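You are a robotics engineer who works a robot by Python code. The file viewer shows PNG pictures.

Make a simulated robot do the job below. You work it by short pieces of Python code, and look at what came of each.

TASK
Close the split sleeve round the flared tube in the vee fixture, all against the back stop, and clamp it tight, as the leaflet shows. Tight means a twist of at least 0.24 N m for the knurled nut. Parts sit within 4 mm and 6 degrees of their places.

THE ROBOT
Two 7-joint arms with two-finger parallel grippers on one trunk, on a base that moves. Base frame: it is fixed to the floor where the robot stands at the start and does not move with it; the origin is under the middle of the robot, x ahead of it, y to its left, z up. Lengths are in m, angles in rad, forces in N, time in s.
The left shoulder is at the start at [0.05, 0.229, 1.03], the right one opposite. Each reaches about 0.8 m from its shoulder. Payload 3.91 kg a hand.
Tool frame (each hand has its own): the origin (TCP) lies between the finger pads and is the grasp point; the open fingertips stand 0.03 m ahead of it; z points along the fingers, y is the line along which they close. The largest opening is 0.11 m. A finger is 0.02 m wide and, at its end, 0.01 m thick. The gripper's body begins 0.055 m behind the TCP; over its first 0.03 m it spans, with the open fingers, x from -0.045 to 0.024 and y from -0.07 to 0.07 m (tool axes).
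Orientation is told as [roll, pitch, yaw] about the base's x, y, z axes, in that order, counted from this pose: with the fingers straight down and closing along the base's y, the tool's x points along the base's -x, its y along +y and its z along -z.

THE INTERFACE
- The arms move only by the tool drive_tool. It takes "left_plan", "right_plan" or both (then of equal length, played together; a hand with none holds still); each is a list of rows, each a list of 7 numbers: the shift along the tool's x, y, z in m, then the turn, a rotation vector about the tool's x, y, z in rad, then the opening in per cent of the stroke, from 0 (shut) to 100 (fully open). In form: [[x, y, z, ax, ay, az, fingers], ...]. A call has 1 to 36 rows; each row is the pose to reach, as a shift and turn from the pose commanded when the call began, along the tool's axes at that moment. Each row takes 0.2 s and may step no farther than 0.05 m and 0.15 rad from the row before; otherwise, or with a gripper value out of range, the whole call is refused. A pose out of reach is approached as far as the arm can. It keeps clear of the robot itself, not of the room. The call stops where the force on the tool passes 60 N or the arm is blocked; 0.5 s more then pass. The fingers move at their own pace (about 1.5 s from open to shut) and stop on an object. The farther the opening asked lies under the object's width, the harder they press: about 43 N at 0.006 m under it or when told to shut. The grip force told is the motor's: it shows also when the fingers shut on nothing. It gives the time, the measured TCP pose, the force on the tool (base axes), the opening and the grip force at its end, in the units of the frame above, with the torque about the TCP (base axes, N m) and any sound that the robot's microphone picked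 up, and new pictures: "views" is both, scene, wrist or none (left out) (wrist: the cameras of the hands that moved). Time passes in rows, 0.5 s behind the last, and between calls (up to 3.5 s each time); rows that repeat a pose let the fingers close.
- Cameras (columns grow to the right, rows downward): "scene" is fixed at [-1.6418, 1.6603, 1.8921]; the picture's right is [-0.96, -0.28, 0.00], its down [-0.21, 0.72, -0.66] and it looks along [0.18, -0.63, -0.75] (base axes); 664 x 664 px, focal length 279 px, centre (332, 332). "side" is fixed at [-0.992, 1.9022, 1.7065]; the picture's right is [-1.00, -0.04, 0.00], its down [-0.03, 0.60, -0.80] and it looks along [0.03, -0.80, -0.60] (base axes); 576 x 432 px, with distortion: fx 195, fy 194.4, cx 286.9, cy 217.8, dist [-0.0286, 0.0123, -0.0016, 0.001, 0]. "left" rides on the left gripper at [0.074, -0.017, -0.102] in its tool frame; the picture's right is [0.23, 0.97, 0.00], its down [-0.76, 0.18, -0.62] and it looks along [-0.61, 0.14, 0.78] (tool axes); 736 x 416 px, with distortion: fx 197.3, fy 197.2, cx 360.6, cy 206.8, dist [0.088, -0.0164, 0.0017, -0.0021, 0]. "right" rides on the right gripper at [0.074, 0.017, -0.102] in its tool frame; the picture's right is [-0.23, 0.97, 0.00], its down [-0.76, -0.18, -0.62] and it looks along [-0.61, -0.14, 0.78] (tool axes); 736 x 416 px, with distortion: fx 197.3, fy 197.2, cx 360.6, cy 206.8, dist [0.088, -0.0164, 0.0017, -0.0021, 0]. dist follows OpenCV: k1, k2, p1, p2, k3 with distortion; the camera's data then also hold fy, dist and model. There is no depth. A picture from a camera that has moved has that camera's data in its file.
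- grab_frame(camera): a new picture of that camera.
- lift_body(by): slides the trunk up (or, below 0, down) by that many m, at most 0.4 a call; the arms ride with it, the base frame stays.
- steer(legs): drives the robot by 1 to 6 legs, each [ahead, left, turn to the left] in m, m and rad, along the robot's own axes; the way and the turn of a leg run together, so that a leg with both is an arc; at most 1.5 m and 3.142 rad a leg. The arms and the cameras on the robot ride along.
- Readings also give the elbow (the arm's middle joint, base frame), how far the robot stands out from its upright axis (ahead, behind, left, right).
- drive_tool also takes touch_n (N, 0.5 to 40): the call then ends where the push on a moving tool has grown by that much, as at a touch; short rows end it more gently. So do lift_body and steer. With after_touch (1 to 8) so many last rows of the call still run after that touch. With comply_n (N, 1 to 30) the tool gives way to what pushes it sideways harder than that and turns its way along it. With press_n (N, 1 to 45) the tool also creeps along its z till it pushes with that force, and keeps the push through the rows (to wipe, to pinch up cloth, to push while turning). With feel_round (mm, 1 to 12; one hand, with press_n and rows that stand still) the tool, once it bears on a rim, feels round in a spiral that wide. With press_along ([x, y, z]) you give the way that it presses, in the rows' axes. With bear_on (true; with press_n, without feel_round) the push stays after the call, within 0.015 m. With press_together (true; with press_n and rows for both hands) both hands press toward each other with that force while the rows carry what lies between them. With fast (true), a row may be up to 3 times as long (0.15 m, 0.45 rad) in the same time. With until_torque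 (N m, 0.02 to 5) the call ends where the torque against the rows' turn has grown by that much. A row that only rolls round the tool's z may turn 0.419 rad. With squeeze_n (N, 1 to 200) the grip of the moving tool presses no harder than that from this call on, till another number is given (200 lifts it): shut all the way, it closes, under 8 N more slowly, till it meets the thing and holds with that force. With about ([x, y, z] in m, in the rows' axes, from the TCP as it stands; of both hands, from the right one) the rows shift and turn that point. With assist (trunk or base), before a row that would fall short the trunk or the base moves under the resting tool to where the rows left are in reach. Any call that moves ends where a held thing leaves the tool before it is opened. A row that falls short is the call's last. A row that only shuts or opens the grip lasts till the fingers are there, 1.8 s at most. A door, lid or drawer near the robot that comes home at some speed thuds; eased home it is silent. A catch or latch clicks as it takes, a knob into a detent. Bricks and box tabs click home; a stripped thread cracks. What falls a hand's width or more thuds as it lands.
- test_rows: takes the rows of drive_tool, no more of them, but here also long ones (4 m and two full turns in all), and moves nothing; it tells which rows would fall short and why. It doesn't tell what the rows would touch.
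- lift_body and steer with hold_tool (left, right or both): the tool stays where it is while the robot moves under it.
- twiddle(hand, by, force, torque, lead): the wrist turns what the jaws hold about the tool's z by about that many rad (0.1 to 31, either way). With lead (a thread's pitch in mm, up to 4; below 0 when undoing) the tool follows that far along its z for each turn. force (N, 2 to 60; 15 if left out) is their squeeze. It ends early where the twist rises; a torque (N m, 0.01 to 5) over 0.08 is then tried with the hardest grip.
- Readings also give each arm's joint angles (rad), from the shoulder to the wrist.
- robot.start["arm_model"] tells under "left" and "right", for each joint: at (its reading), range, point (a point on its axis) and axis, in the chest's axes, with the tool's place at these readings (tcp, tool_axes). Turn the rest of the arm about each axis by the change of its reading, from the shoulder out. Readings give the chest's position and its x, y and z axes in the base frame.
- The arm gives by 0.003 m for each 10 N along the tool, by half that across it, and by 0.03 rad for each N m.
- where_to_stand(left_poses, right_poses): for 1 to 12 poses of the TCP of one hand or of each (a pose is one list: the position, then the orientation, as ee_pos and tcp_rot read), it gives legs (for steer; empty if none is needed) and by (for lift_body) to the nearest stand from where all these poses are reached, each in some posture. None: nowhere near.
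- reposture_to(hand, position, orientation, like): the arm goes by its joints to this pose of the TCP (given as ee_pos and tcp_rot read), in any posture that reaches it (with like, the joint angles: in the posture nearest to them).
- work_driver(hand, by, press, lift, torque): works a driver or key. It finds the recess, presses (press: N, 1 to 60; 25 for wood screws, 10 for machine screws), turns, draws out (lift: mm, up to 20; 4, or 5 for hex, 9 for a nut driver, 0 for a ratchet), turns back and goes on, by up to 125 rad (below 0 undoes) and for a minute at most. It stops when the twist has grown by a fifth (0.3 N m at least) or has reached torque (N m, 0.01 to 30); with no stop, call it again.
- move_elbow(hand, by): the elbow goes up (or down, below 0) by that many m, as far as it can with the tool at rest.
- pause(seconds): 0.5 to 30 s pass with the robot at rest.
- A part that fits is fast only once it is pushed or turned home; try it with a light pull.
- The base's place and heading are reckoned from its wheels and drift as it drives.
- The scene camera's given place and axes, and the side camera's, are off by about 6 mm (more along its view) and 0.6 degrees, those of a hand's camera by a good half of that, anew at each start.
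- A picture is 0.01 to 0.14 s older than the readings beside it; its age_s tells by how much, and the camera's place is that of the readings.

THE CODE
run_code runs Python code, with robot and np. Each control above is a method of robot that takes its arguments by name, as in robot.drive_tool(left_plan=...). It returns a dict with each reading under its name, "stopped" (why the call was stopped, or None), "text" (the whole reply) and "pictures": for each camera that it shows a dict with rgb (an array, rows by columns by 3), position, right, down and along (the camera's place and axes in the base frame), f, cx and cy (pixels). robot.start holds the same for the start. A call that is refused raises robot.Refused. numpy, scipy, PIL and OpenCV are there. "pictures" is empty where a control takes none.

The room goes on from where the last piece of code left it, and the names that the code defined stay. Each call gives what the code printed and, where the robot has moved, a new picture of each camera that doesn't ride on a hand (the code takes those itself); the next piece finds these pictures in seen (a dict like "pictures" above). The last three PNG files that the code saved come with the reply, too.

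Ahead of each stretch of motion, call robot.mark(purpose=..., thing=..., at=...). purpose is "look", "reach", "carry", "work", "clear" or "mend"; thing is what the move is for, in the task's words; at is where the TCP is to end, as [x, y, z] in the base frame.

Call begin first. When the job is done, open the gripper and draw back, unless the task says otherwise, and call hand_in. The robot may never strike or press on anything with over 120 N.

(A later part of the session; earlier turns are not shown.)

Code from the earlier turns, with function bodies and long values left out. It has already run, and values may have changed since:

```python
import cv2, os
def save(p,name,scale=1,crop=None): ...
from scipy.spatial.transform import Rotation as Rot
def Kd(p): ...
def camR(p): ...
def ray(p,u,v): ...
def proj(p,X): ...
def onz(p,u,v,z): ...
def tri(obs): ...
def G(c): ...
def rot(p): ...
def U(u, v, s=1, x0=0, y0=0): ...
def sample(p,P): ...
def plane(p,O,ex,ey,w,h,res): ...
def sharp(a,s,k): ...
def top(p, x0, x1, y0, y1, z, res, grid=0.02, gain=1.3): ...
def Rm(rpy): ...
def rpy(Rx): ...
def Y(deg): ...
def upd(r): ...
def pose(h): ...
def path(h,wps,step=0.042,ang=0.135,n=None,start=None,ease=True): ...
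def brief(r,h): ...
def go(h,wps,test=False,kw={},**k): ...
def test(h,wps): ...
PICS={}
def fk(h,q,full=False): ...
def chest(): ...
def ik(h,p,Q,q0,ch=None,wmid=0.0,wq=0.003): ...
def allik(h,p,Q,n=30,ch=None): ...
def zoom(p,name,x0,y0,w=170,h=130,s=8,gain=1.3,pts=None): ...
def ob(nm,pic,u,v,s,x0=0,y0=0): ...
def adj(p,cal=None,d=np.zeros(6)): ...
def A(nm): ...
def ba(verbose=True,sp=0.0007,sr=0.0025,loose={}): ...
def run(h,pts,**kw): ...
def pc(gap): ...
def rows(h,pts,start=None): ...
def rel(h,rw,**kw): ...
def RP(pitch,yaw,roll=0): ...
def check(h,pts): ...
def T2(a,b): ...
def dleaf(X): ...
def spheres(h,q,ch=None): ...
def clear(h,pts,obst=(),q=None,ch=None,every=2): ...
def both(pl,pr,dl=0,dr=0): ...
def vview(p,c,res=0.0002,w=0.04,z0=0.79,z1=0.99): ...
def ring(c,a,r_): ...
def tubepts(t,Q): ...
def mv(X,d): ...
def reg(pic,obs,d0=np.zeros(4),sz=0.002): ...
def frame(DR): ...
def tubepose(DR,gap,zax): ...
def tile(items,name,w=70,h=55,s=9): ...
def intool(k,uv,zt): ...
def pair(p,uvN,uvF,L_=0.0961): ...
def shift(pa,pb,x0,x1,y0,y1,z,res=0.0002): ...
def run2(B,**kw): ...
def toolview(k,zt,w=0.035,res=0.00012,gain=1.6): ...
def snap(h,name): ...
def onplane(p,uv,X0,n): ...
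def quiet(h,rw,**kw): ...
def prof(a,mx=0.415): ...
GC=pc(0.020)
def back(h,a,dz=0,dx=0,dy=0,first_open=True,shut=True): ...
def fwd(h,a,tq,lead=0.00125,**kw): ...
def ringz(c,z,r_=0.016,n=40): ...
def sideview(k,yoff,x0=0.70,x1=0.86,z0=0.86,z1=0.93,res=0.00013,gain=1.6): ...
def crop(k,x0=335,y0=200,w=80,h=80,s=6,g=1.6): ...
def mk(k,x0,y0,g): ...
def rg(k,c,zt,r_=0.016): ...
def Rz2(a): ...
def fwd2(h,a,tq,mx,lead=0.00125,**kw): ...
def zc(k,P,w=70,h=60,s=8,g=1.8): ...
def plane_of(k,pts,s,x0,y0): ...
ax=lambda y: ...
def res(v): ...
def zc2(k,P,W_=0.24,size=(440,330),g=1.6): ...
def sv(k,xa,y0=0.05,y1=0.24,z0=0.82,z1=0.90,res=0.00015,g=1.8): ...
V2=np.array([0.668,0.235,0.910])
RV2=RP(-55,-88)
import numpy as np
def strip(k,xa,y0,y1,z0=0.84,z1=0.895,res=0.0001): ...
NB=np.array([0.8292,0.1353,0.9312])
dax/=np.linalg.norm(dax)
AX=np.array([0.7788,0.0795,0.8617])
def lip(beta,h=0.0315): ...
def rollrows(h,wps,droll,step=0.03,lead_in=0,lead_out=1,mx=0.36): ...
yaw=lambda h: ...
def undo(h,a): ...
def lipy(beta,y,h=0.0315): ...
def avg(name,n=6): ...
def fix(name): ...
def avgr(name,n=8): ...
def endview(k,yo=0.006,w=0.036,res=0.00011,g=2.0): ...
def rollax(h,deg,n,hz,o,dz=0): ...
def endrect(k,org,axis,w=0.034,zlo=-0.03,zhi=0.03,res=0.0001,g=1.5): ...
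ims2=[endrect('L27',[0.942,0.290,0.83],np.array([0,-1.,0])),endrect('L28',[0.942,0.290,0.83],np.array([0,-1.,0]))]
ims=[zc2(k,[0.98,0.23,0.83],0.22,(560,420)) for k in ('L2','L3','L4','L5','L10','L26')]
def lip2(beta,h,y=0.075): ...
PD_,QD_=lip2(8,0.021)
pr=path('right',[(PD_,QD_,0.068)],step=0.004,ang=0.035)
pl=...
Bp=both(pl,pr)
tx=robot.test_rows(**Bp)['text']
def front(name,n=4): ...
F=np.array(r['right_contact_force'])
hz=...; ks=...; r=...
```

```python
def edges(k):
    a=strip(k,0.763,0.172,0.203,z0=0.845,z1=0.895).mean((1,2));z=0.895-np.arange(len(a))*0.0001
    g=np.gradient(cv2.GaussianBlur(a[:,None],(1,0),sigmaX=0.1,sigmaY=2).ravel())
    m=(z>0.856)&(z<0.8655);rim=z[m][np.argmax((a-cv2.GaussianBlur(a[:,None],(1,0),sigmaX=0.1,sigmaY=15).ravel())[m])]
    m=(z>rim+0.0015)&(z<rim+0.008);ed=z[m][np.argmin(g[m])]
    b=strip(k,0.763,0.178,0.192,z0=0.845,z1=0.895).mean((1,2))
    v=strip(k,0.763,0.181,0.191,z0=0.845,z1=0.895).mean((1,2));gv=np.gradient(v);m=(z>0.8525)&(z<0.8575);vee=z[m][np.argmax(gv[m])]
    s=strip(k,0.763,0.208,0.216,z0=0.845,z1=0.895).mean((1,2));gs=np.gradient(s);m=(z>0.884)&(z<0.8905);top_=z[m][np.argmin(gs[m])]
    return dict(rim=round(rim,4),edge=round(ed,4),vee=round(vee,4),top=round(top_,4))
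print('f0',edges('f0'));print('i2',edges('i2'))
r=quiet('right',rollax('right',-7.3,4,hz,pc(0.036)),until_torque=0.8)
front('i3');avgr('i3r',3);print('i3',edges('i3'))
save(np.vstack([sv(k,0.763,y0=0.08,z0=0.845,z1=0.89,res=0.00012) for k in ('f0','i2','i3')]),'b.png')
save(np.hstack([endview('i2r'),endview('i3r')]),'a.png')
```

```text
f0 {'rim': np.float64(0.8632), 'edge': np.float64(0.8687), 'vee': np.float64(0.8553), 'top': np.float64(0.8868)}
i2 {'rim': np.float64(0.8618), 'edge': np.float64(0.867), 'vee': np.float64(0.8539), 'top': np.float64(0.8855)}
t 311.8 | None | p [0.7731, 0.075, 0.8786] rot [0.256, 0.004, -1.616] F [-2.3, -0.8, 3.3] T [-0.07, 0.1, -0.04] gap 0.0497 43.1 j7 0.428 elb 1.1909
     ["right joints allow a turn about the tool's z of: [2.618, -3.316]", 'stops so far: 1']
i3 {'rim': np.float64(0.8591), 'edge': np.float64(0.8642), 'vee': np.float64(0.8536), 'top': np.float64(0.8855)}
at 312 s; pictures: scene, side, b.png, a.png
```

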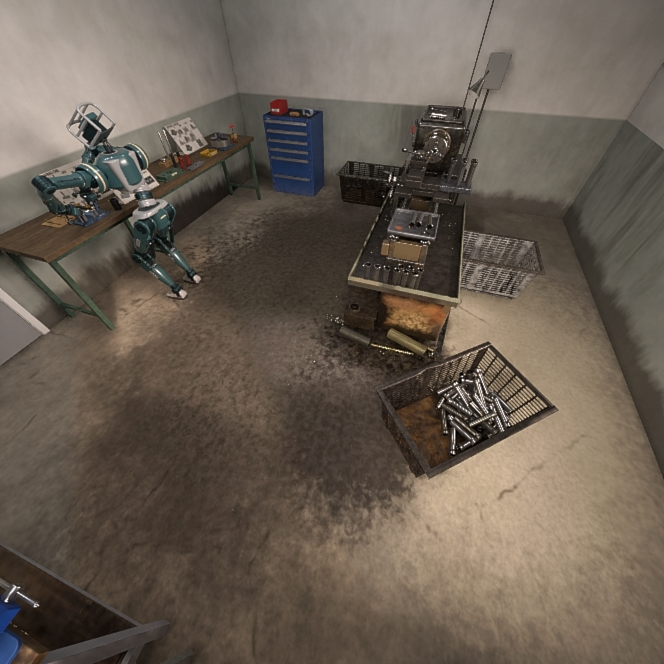

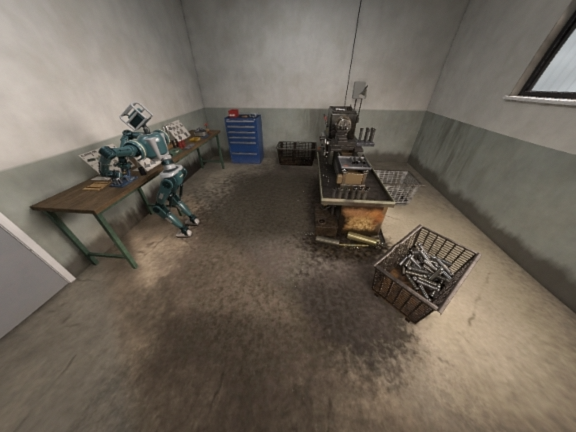

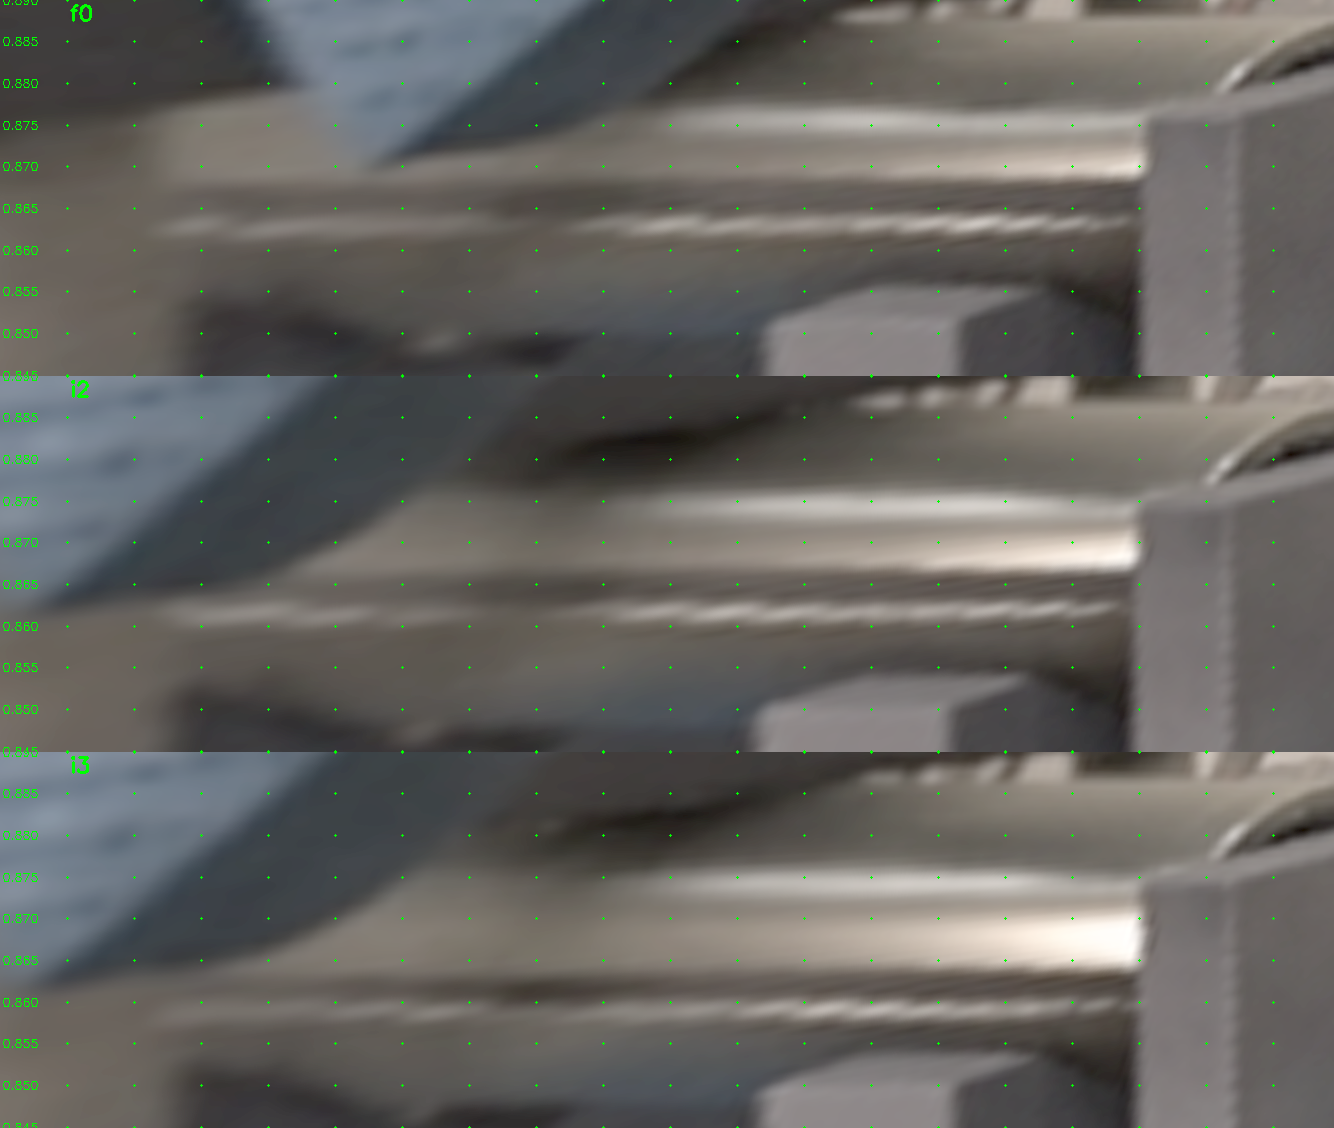

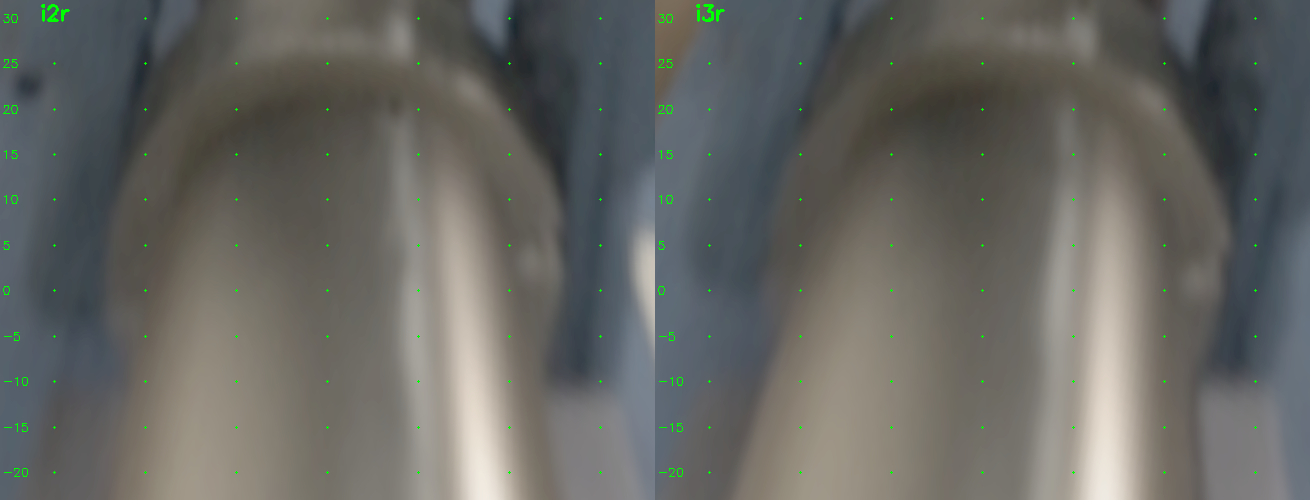

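```python
rw=rollax('right',-1.0,1,hz,pc(0.036));rw+=[rw[-1][:6]+[pc(0.068)]]
r=quiet('right',rw)
front('i4');avgr('i4r',3);print('i4',edges('i4'))
save(np.vstack([sv(k,0.763,y0=0.08,z0=0.845,z1=0.89,res=0.00012) for k in ('f0','i3','i4')]),'b.png')
save(np.hstack([endview('i3r'),endview('i4r')]),'a.png')
save(cv2.resize(np.clip(255*(rot(PICS['i4r'])/255.)**(1/1.4),0,255).astype(np.uint8),None,fx=2,fy=2,interpolation=cv2.INTER_CUBIC),'c.png')
```

```text
t 312.4 | None | p [0.7741, 0.0744, 0.8774] rot [0.274, 0.002, -1.616] F [-0.2, 0.5, 0.1] T [-0.02, -0.02, -0.01] gap 0.0678 0.2 j7 0.445 elb 1.1907
     ["right joints allow a turn about the tool's z of: [2.618, -3.316]", 'stops so far: 1']
i4 {'rim': np.float64(0.8585), 'edge': np.float64(0.8637), 'vee': np.float64(0.8535), 'top': np.float64(0.8845)}
at 313 s; pictures: scene, side, b.png, a.png, c.png
```

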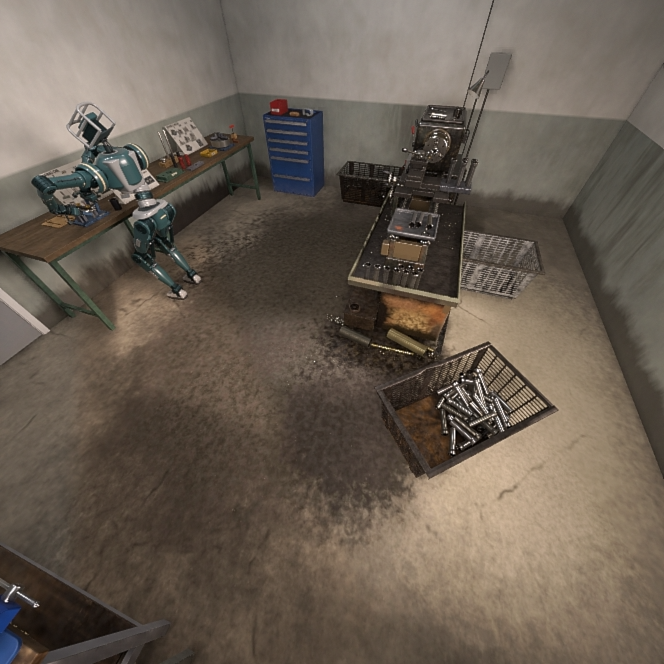

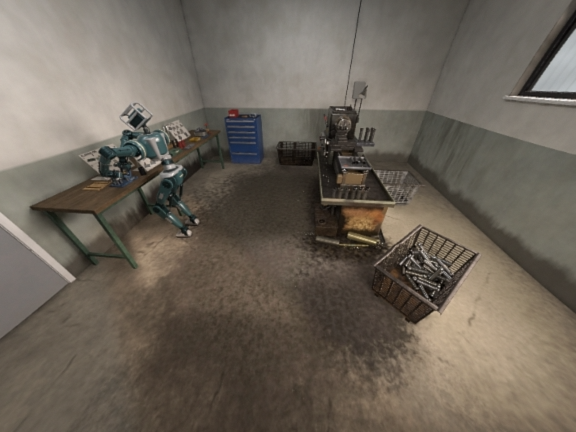

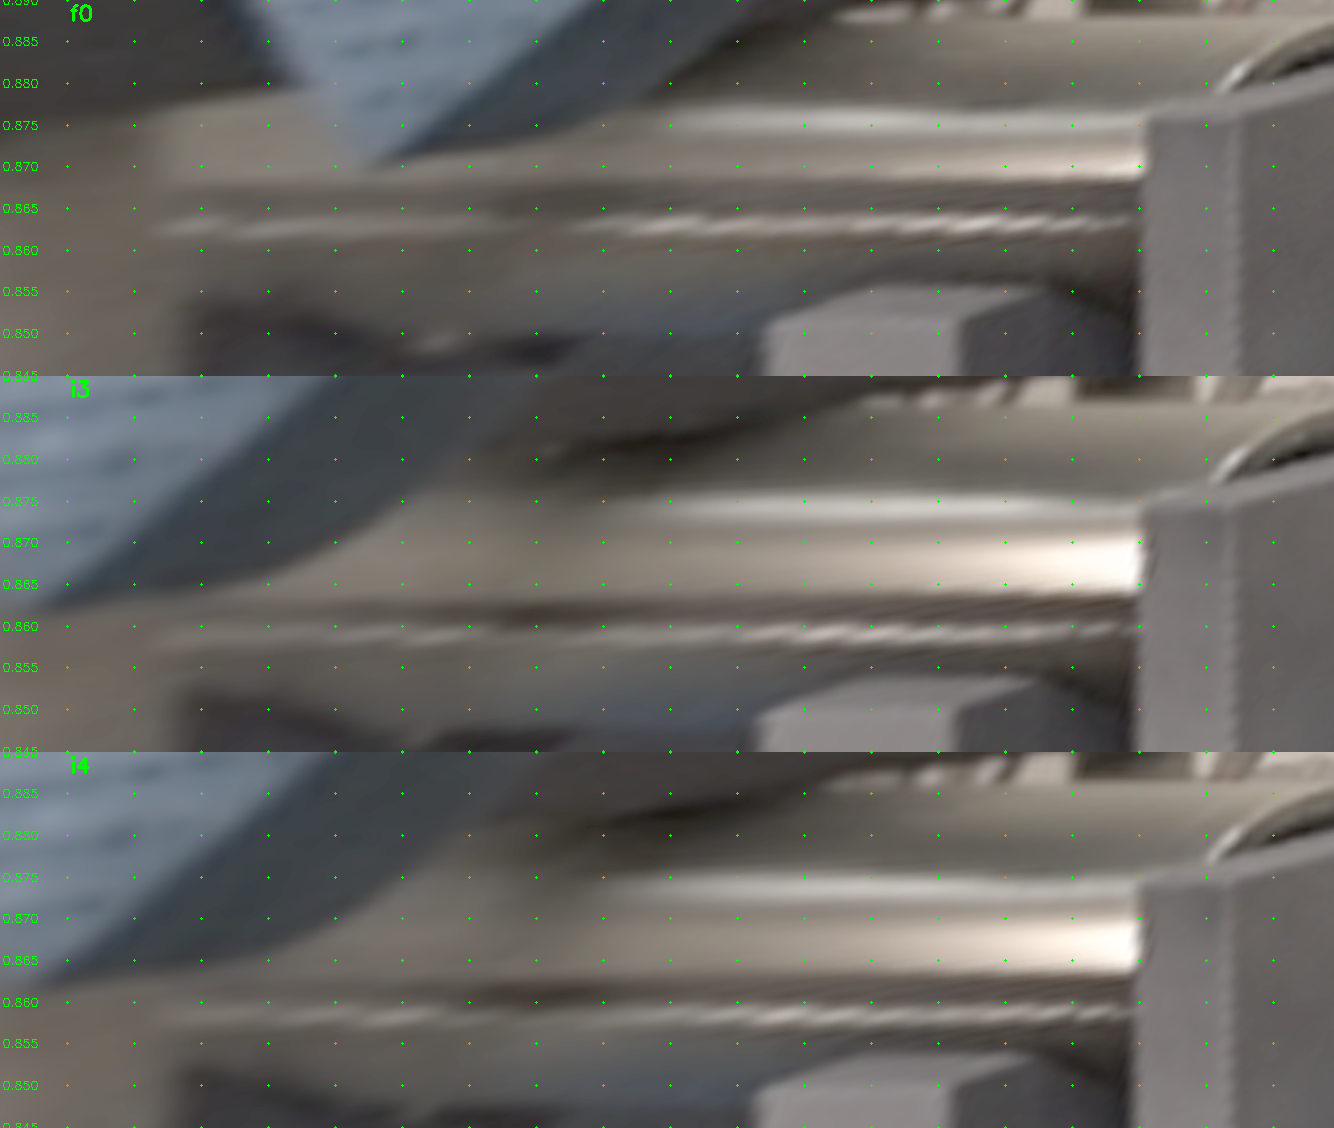

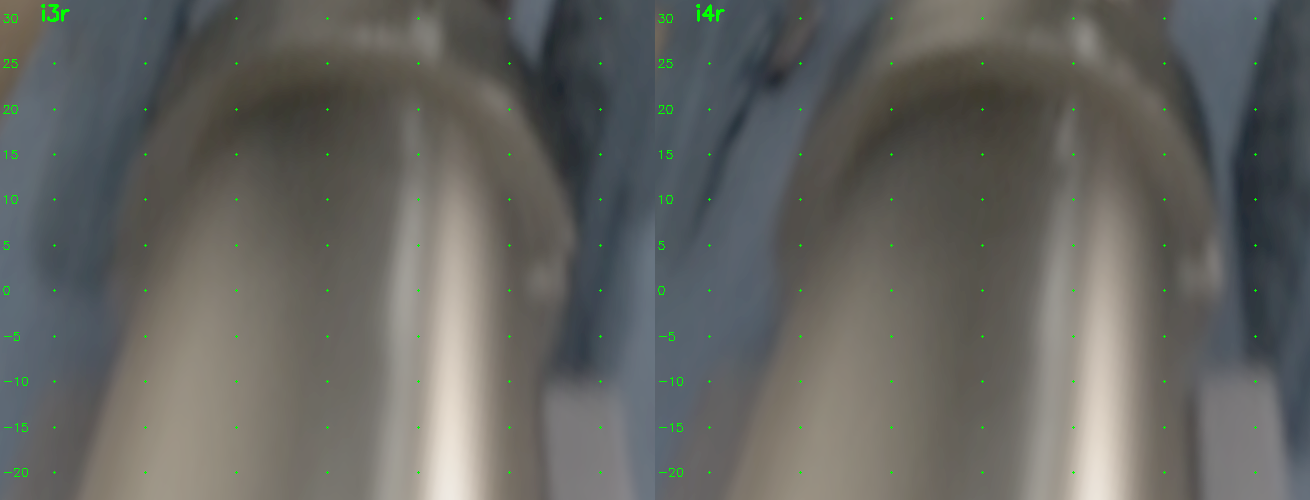

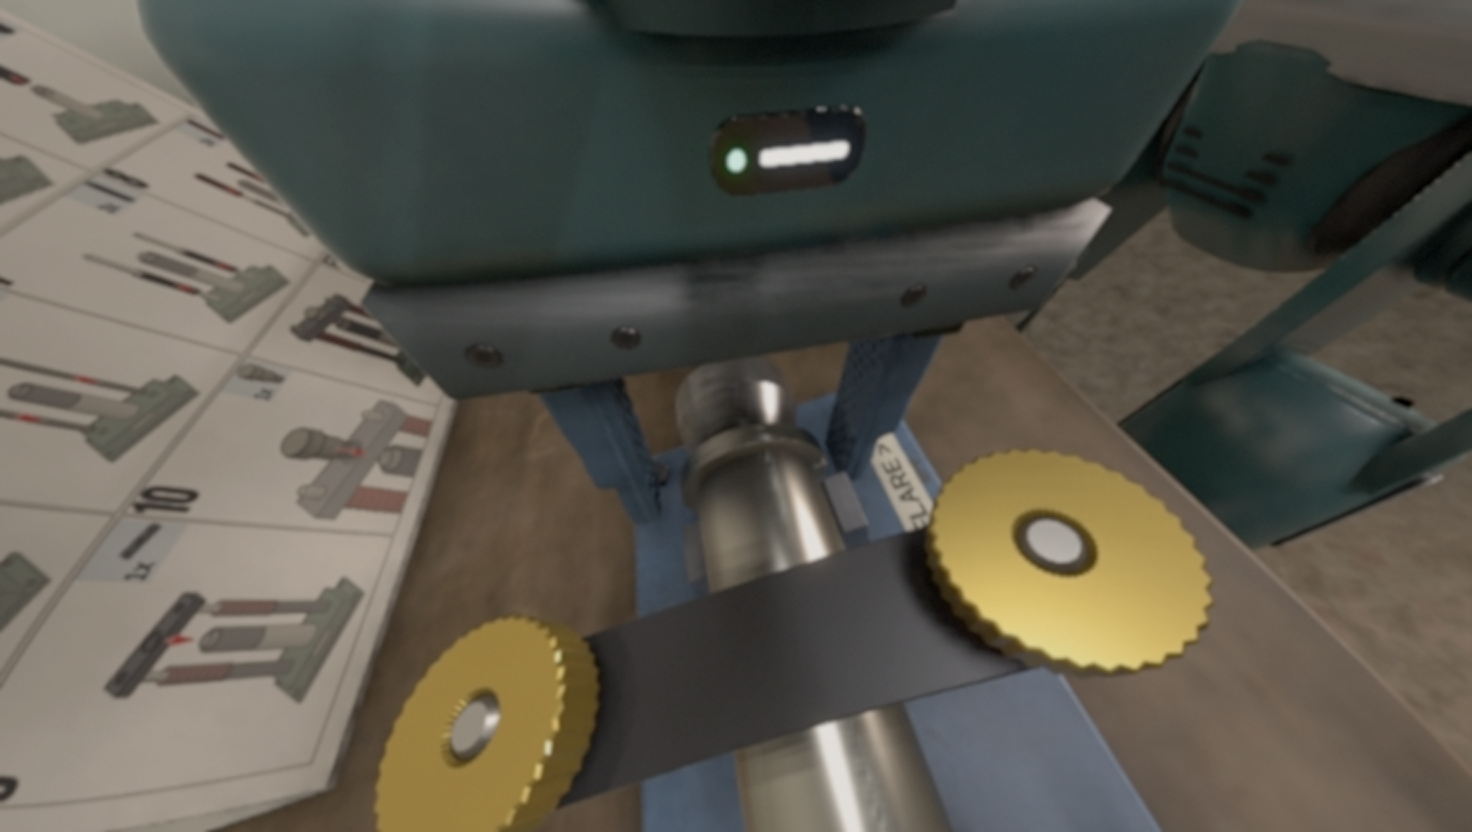

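```python
robot.mark(purpose='reach',thing='knurled nut (back stud)',at=[float(x) for x in NB])
p0,Q0=pose('right')
Tm=Rot.from_rotvec(dax*np.radians(-8)).as_matrix()
yb=np.degrees(0.114)
wps=[(p0-Q0[:,2]*0.045,Q0,0.066),(np.array([0.772,0.082,0.958]),Tm@Y(-75),0.058),(np.array([0.805,0.115,0.963]),Y(-30),0.052),(NB+[-0.001,-0.001,0.025],Y(yb-3),0.052),(NB,Y(yb),0.048)]
pr=path('right',wps,step=0.02,ang=0.135)
for P_,Q_,o_ in pr:
    g=o_*0.0011/2+0.01
    print(P_.round(3),[(P_+Q_@np.array(v)).round(3) for v in ([0.0,g,0.03],[0.0,-g,0.03])])
rw=rows('right',pr);rw+=[rw[-1][:6]+[GC]]
tx=robot.test_rows(right_plan=rw)['text'];print(len(rw),tx);clear('right',pr)
if tx.startswith('every'):
    r=quiet('right',rw)
    q=snap('right','j0r');zoom(A('j0r'),'c.png',325,185,100,100,8,1.8,pts=rg('j0r',[0.0,0],0.018))
    front('j0');print(edges('j0'))
    save(top(A('j0r'),0.72,0.85,0.03,0.26,0.872,0.0002,0.01,1.6),'a.png')
```

```text
[0.77  0.074 0.888] [array([0.82 , 0.072, 0.871]), array([0.736, 0.076, 0.847])]
[0.763 0.075 0.908] [array([0.813, 0.072, 0.891]), array([0.73 , 0.076, 0.867])]
[0.762 0.075 0.928] [array([0.811, 0.075, 0.909]), array([0.729, 0.075, 0.888])]
[0.766 0.078 0.947] [array([0.812, 0.083, 0.926]), array([0.733, 0.073, 0.91 ])]
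[0.772 0.082 0.958] [array([0.813, 0.092, 0.933]), array([0.739, 0.072, 0.923])]
[0.777 0.086 0.96 ] [array([0.816, 0.101, 0.934]), array([0.745, 0.072, 0.926])]
[0.783 0.092 0.961] [array([0.818, 0.112, 0.934]), array([0.753, 0.073, 0.928])]
[0.789 0.098 0.962] [array([0.82 , 0.122, 0.934]), array([0.761, 0.075, 0.93 ])]
[0.795 0.105 0.963] [array([0.821, 0.132, 0.934]), array([0.771, 0.078, 0.931])]
[0.801 0.111 0.963] [array([0.823, 0.141, 0.933]), array([0.78 , 0.082, 0.932])]
[0.807 0.117 0.963] [array([0.823, 0.148, 0.933]), array([0.79 , 0.085, 0.933])]
[0.813 0.122 0.962] [array([0.826, 0.156, 0.932]), array([0.801, 0.088, 0.932])]
[0.82  0.128 0.961] [array([0.827, 0.163, 0.931]), array([0.813, 0.092, 0.931])]
[0.826 0.132 0.959] [array([0.828, 0.168, 0.929]), array([0.823, 0.096, 0.929])]
[0.829 0.135 0.954] [array([0.826, 0.17 , 0.924]), array([0.831, 0.099, 0.924])]
[0.829 0.135 0.938] [array([0.826, 0.17 , 0.908]), array([0.833, 0.101, 0.908])]
[0.829 0.135 0.931] [array([0.825, 0.169, 0.901]), array([0.833, 0.102, 0.901])]
18 every row is in reach
right end q [ 1.64 -0.36 -1.72  1.09 -1.43  1.45 -1.81] err 0.0 elbow [ 0.772 -0.158  1.155] {'leaf': (0.066, 'up', 16)}
t 317.8 | None | p [0.8286, 0.1349, 0.9298] rot [-0.003, -0.002, 0.116] F [1.4, -2.1, -0.5] T [-0.03, 0.03, -0.01] gap 0.0303 42.0 j7 -1.806 elb 1.1543
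     ["right joints allow a turn about the tool's z of: [4.887, -1.047]", 'stops so far: 1']
{'rim': np.float64(0.8577), 'edge': np.float64(0.8628), 'vee': np.float64(0.8539), 'top': np.float64(0.8856)}
at 318 s; pictures: scene, side, c.png, a.png
```

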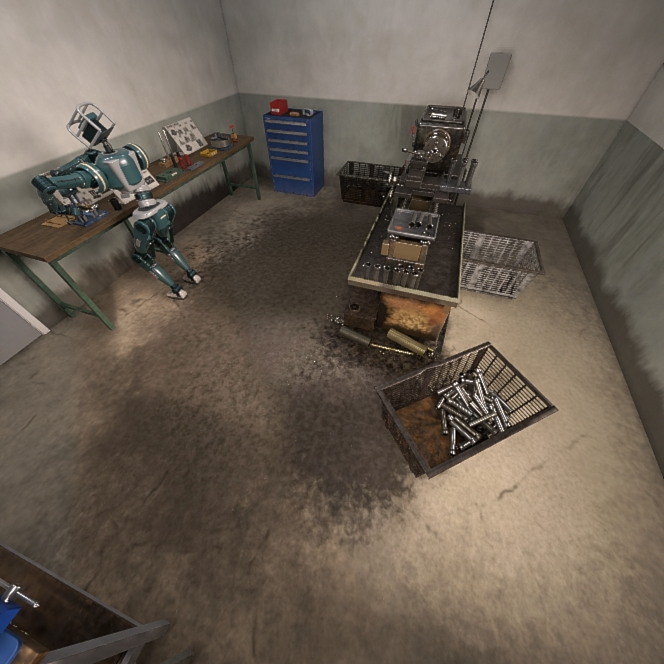

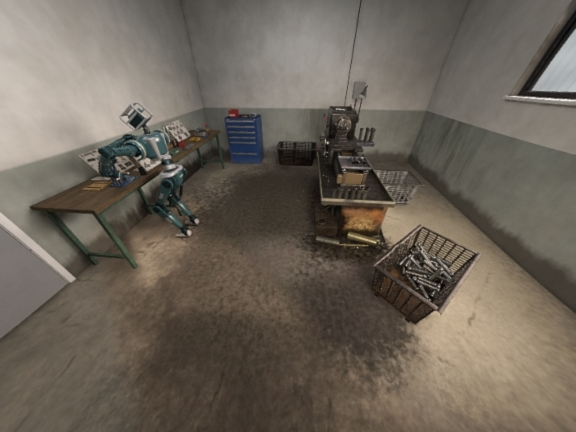

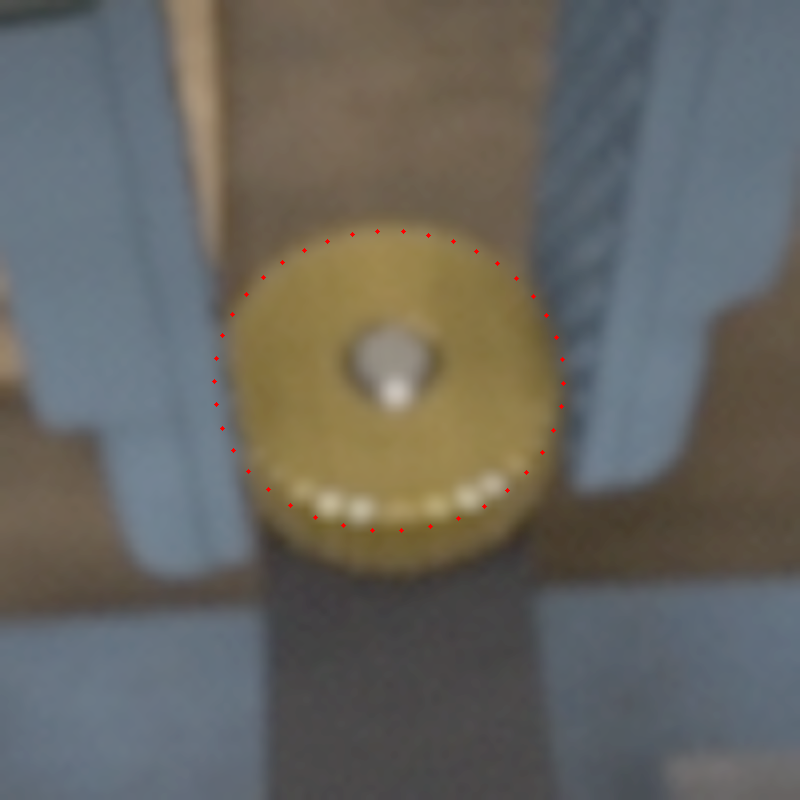

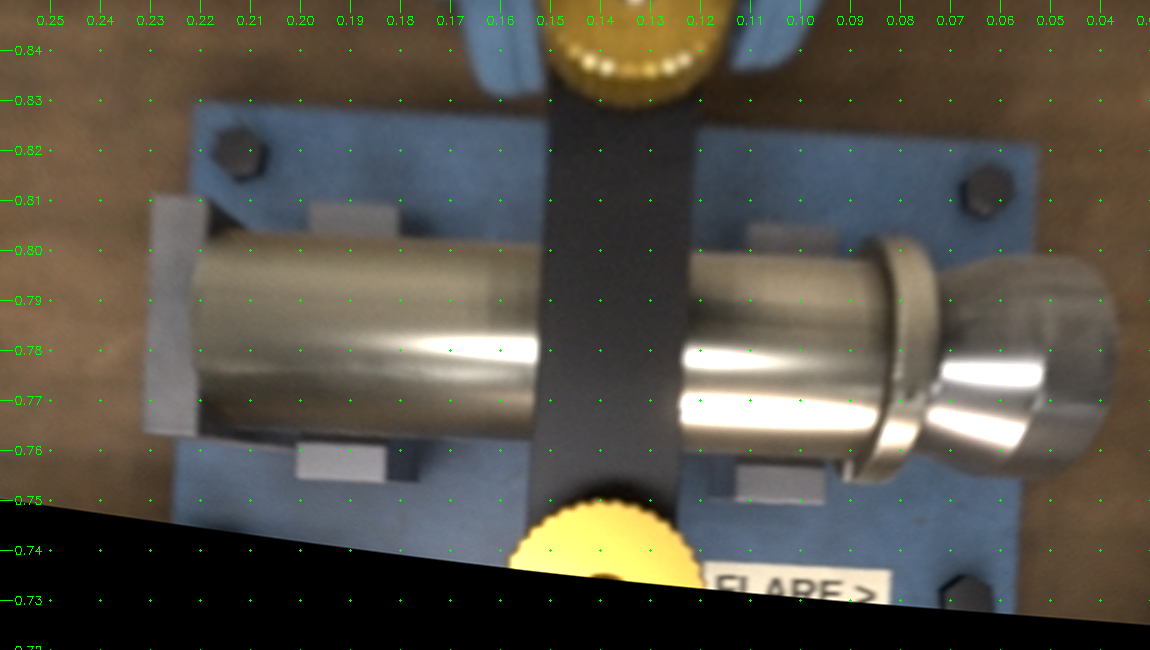

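```python
front('j1');print(edges('j1'))
save(np.vstack([sv(k,0.763,y0=0.08,z0=0.845,z1=0.89,res=0.00012) for k in ('i4','j0','j1')]),'b.png')
ims=[top(A(k),0.742,0.818,0.06,0.12,0.858,0.0001,0.005,1.8) for k in ('d3r','d5r','L42')]
save(np.hstack(ims),'a.png')
ims=[top(A(k),0.742,0.818,0.06,0.12,0.858,0.0001,0.005,1.5) for k in ('L9','L26','c3')]
save(np.hstack(ims),'c.png')
```

```text
{'rim': np.float64(0.8577), 'edge': np.float64(0.8628), 'vee': np.float64(0.8536), 'top': np.float64(0.8855)}
at 318 s; pictures: b.png, a.png, c.png
```

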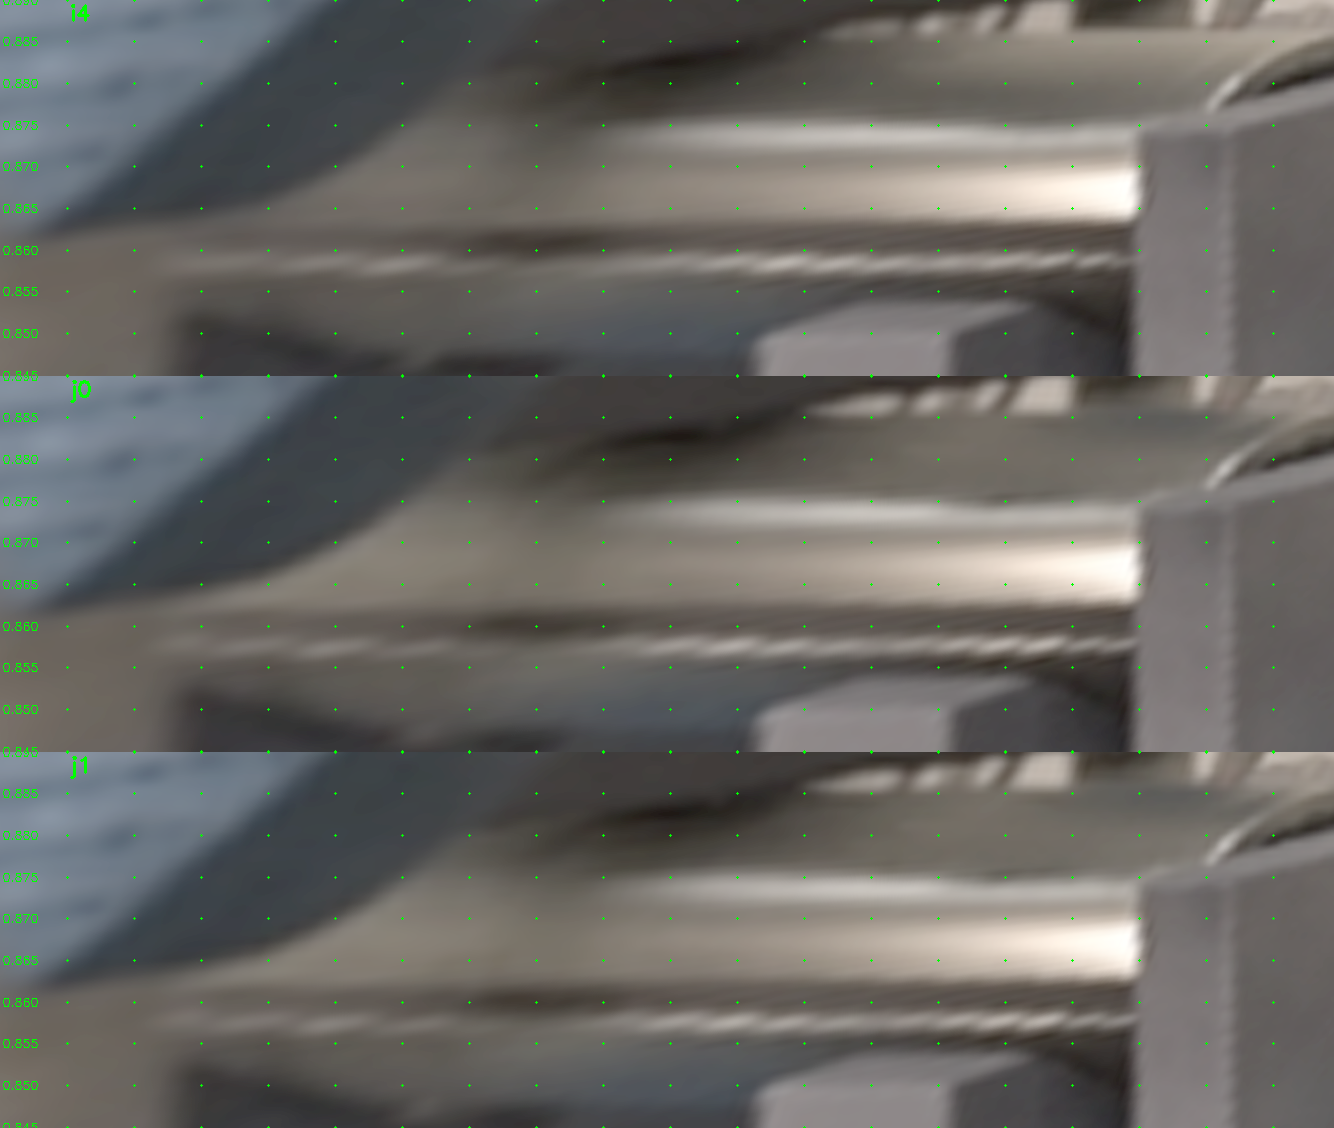

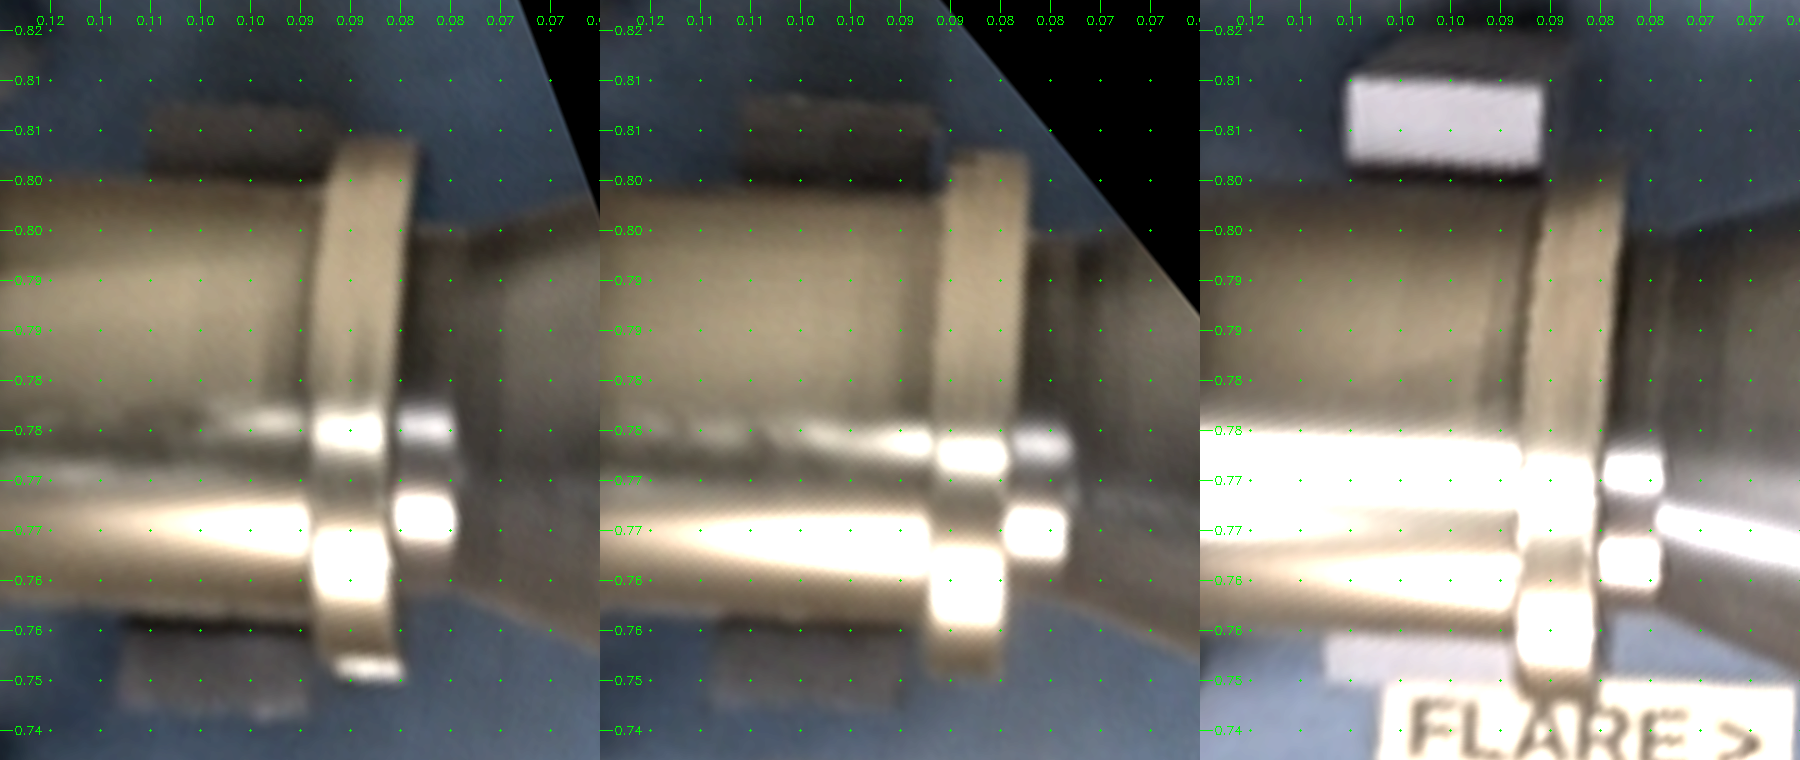

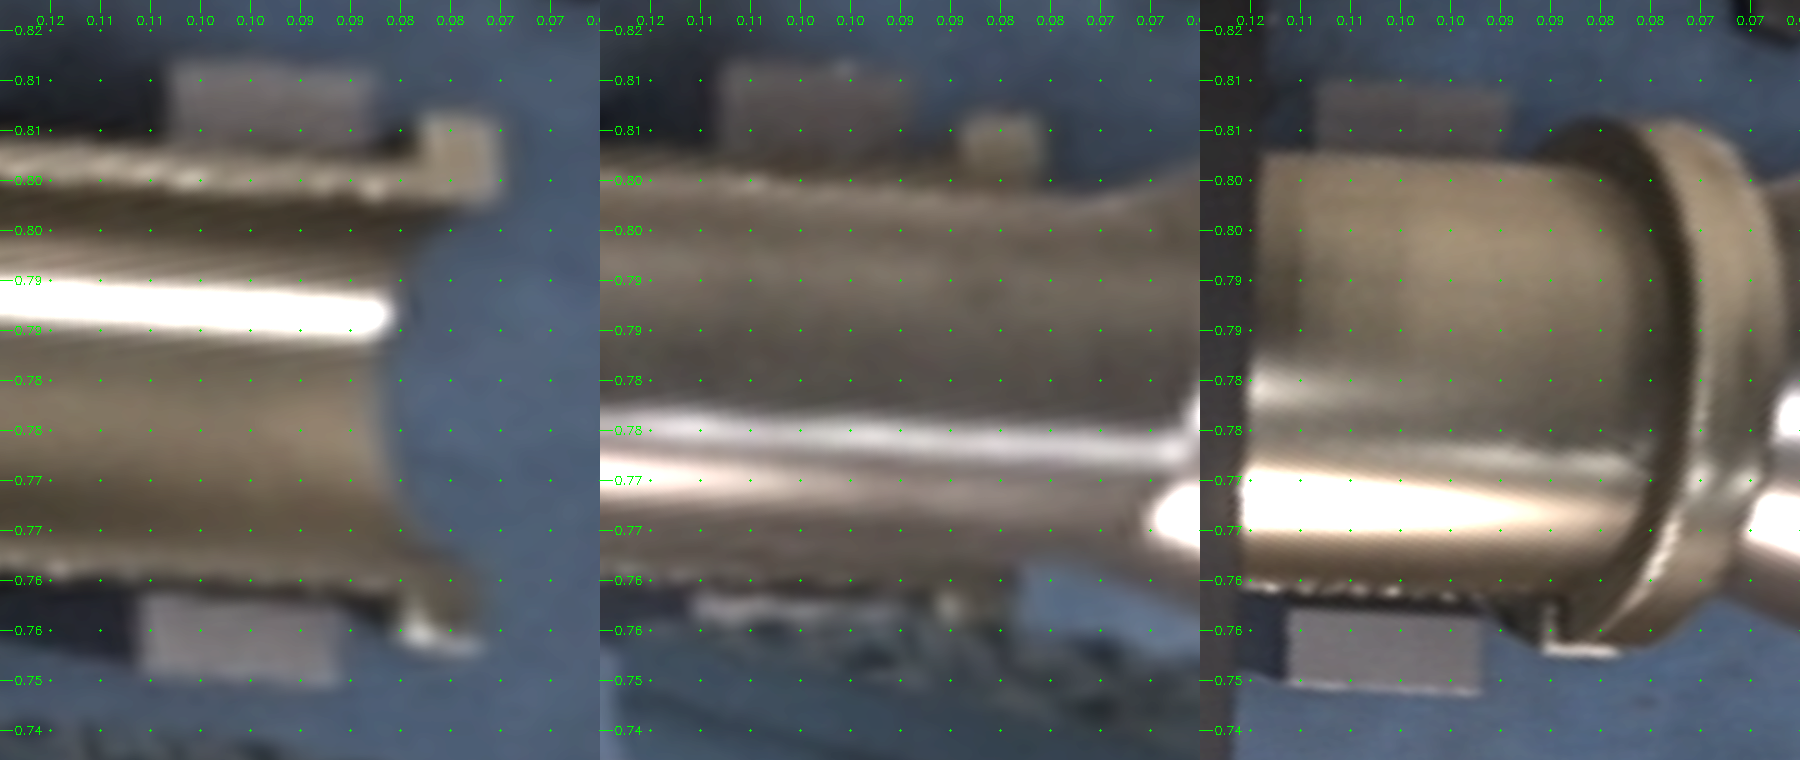

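```python
robot.mark(purpose='look',thing='split sleeve (near seam)',at=[float(x) for x in pose('right')[0]])
r=upd(robot.pause(seconds=3))
front('j2');print(edges('j2'),r['right_contact_force'])
def fine(k):
    # sub-pixel heights of rim and edge over the vee top's outer edge and the stop's corner
    z=0.895-np.arange(500)*0.0001
    a=strip(k,0.763,0.165,0.205,z0=0.845,z1=0.895).mean((1,2))[:500]
    e=edges(k)
    hp=a-cv2.GaussianBlur(a[:,None],(1,0),sigmaX=0.1,sigmaY=15).ravel();m=np.abs(z-e['rim'])<0.0009;w=np.clip(hp[m],0,None);rim=(z[m]*w).sum()/w.sum()
    g=np.gradient(a);m=np.abs(z-e['edge'])<0.0012;w=np.clip(-g[m],0,None);ed=(z[m]*w).sum()/w.sum()
    s=strip(k,0.763,0.2185,0.2255,z0=0.845,z1=0.895).mean((1,2))[:500]
    v=strip(k,0.763,0.186,0.200,z0=0.845,z1=0.895).mean((1,2))[:500];gv=np.gradient(v);m=np.abs(z-e['vee']-0.0003)<0.0014;w=np.clip(gv[m],0,None);vee=(z[m]*w).sum()/w.sum()
    return 'rim %.2f edge %.2f mm over the vee (vee %.4f)'%((rim-vee)*1000,(ed-vee)*1000,vee)
for k in ('f0','i2','i3','i4','j0','j1','j2'): print(k,fine(k))
```

```text
{'rim': np.float64(0.8577), 'edge': np.float64(0.8628), 'vee': np.float64(0.8536), 'top': np.float64(0.8848)} [0.0, -1.9, 0.0]
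f0 rim 7.62 edge 13.09 mm over the vee (vee 0.8556)
i2 rim 7.77 edge 12.89 mm over the vee (vee 0.8540)
i3 rim 5.30 edge 10.37 mm over the vee (vee 0.8538)
i4 rim 4.75 edge 9.97 mm over the vee (vee 0.8538)
j0 rim 3.75 edge 8.90 mm over the vee (vee 0.8539)
j1 rim 3.79 edge 8.94 mm over the vee (vee 0.8539)
j2 rim 3.79 edge 8.96 mm over the vee (vee 0.8539)
at 321 s; pictures: scene, side
```

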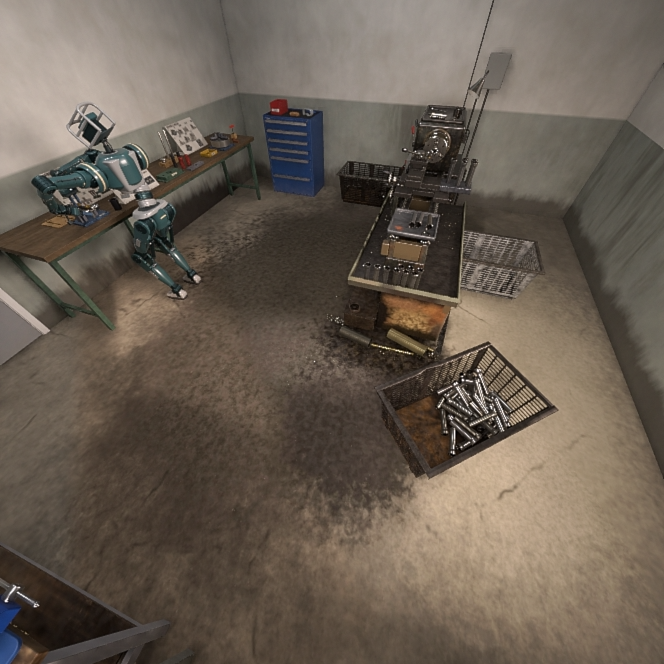

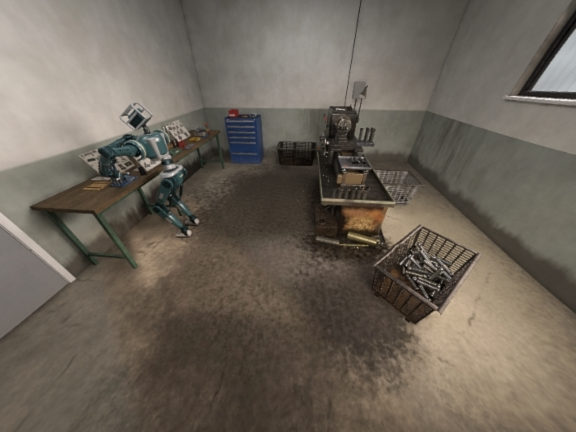

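```python
V4=np.array([0.905,0.215,0.895]);RV4=RP(-55,-96)
robot.mark(purpose='look',thing='split sleeve (far seam)',at=[float(x) for x in V4])
pl=path('left',[(np.array([0.70,0.25,0.94]),RP(-55,-90),0.07),(np.array([0.79,0.255,0.95]),RP(-55,-92),0.07),(np.array([0.88,0.232,0.932]),RP(-55,-95),0.07),(V4,RV4,0.07)],step=0.03)
for P_,Q_,o_ in pl:
    g=o_*0.0011/2+0.01
    print(P_.round(3),[(P_+Q_@np.array(v)).round(3) for v in ([0.01,g,0.03],[0.01,-g,0.03],[0.10,-0.017,-0.102])])
if check('left',pl):
    r=run('left',pl)
    acc=[snap('left','k0')['rgb'].astype(float) for i in range(8)];PICS['k0']['rgb']=np.mean(acc,0).astype(np.uint8)
    save(np.vstack([sv(k,0.8045,y0=0.08,z0=0.84,z1=0.895,res=0.00012) for k in ('f1m','k0')]),'b.png')
    uv=proj(A('k0'),np.array([[0.8045,0.18,0.862]]))[0]
    zoom(A('k0'),'c.png',int(735-uv[0])-65,int(415-uv[1])-40,130,75,11,1.7)
```

```text
[0.677 0.241 0.923] [array([0.722, 0.223, 0.898]), array([0.632, 0.221, 0.898]), array([0.657, 0.382, 0.899])]
[0.699 0.25  0.94 ] [array([0.744, 0.231, 0.914]), array([0.654, 0.231, 0.914]), array([0.682, 0.391, 0.916])]
[0.727 0.253 0.945] [array([0.772, 0.233, 0.92 ]), array([0.682, 0.234, 0.92 ]), array([0.712, 0.394, 0.922])]
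[0.756 0.254 0.949] [array([0.801, 0.234, 0.923]), array([0.711, 0.236, 0.923]), array([0.742, 0.396, 0.925])]
[0.785 0.255 0.95 ] [array([0.83 , 0.235, 0.925]), array([0.74 , 0.238, 0.925]), array([0.773, 0.396, 0.927])]
[0.814 0.253 0.949] [array([0.858, 0.232, 0.923]), array([0.769, 0.236, 0.923]), array([0.804, 0.394, 0.925])]
[0.842 0.246 0.944] [array([0.886, 0.224, 0.919]), array([0.796, 0.23 , 0.919]), array([0.834, 0.388, 0.921])]
[0.869 0.237 0.937] [array([0.912, 0.214, 0.911]), array([0.823, 0.221, 0.911]), array([0.863, 0.378, 0.913])]
[0.891 0.226 0.922] [array([0.934, 0.203, 0.896]), array([0.845, 0.212, 0.896]), array([0.887, 0.368, 0.898])]
[0.901 0.219 0.904] [array([0.944, 0.195, 0.878]), array([0.855, 0.204, 0.878]), array([0.899, 0.36 , 0.88 ])]
[0.905 0.215 0.895] [array([0.948, 0.192, 0.87 ]), array([0.858, 0.201, 0.87 ]), array([0.903, 0.357, 0.872])]
11 rows: every row is in reach
t 323.4 stopped: None
  left ee_pos [0.905, 0.2155, 0.8928]
  left tcp_rot [0.002, -0.962, -1.678]
  left contact_force [0.1, 0.5, 0.8]
  left torque [0.0, 0.02, -0.01]
  left finger_gap 0.0697
  left grip_force 0.1
  left joint angles [0.794, 0.984, -0.843, 1.368, 2.135, -1.443, -1.532]
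  left elbow [0.6257, 0.4193, 1.0193]
  chest [0.4391, -0.0593, 1.1415]
   ["left joints allow a turn about the tool's z of: [1.571, -4.712]", 'stops so far: 1']
at 323 s; pictures: scene, side, b.png, c.png
```

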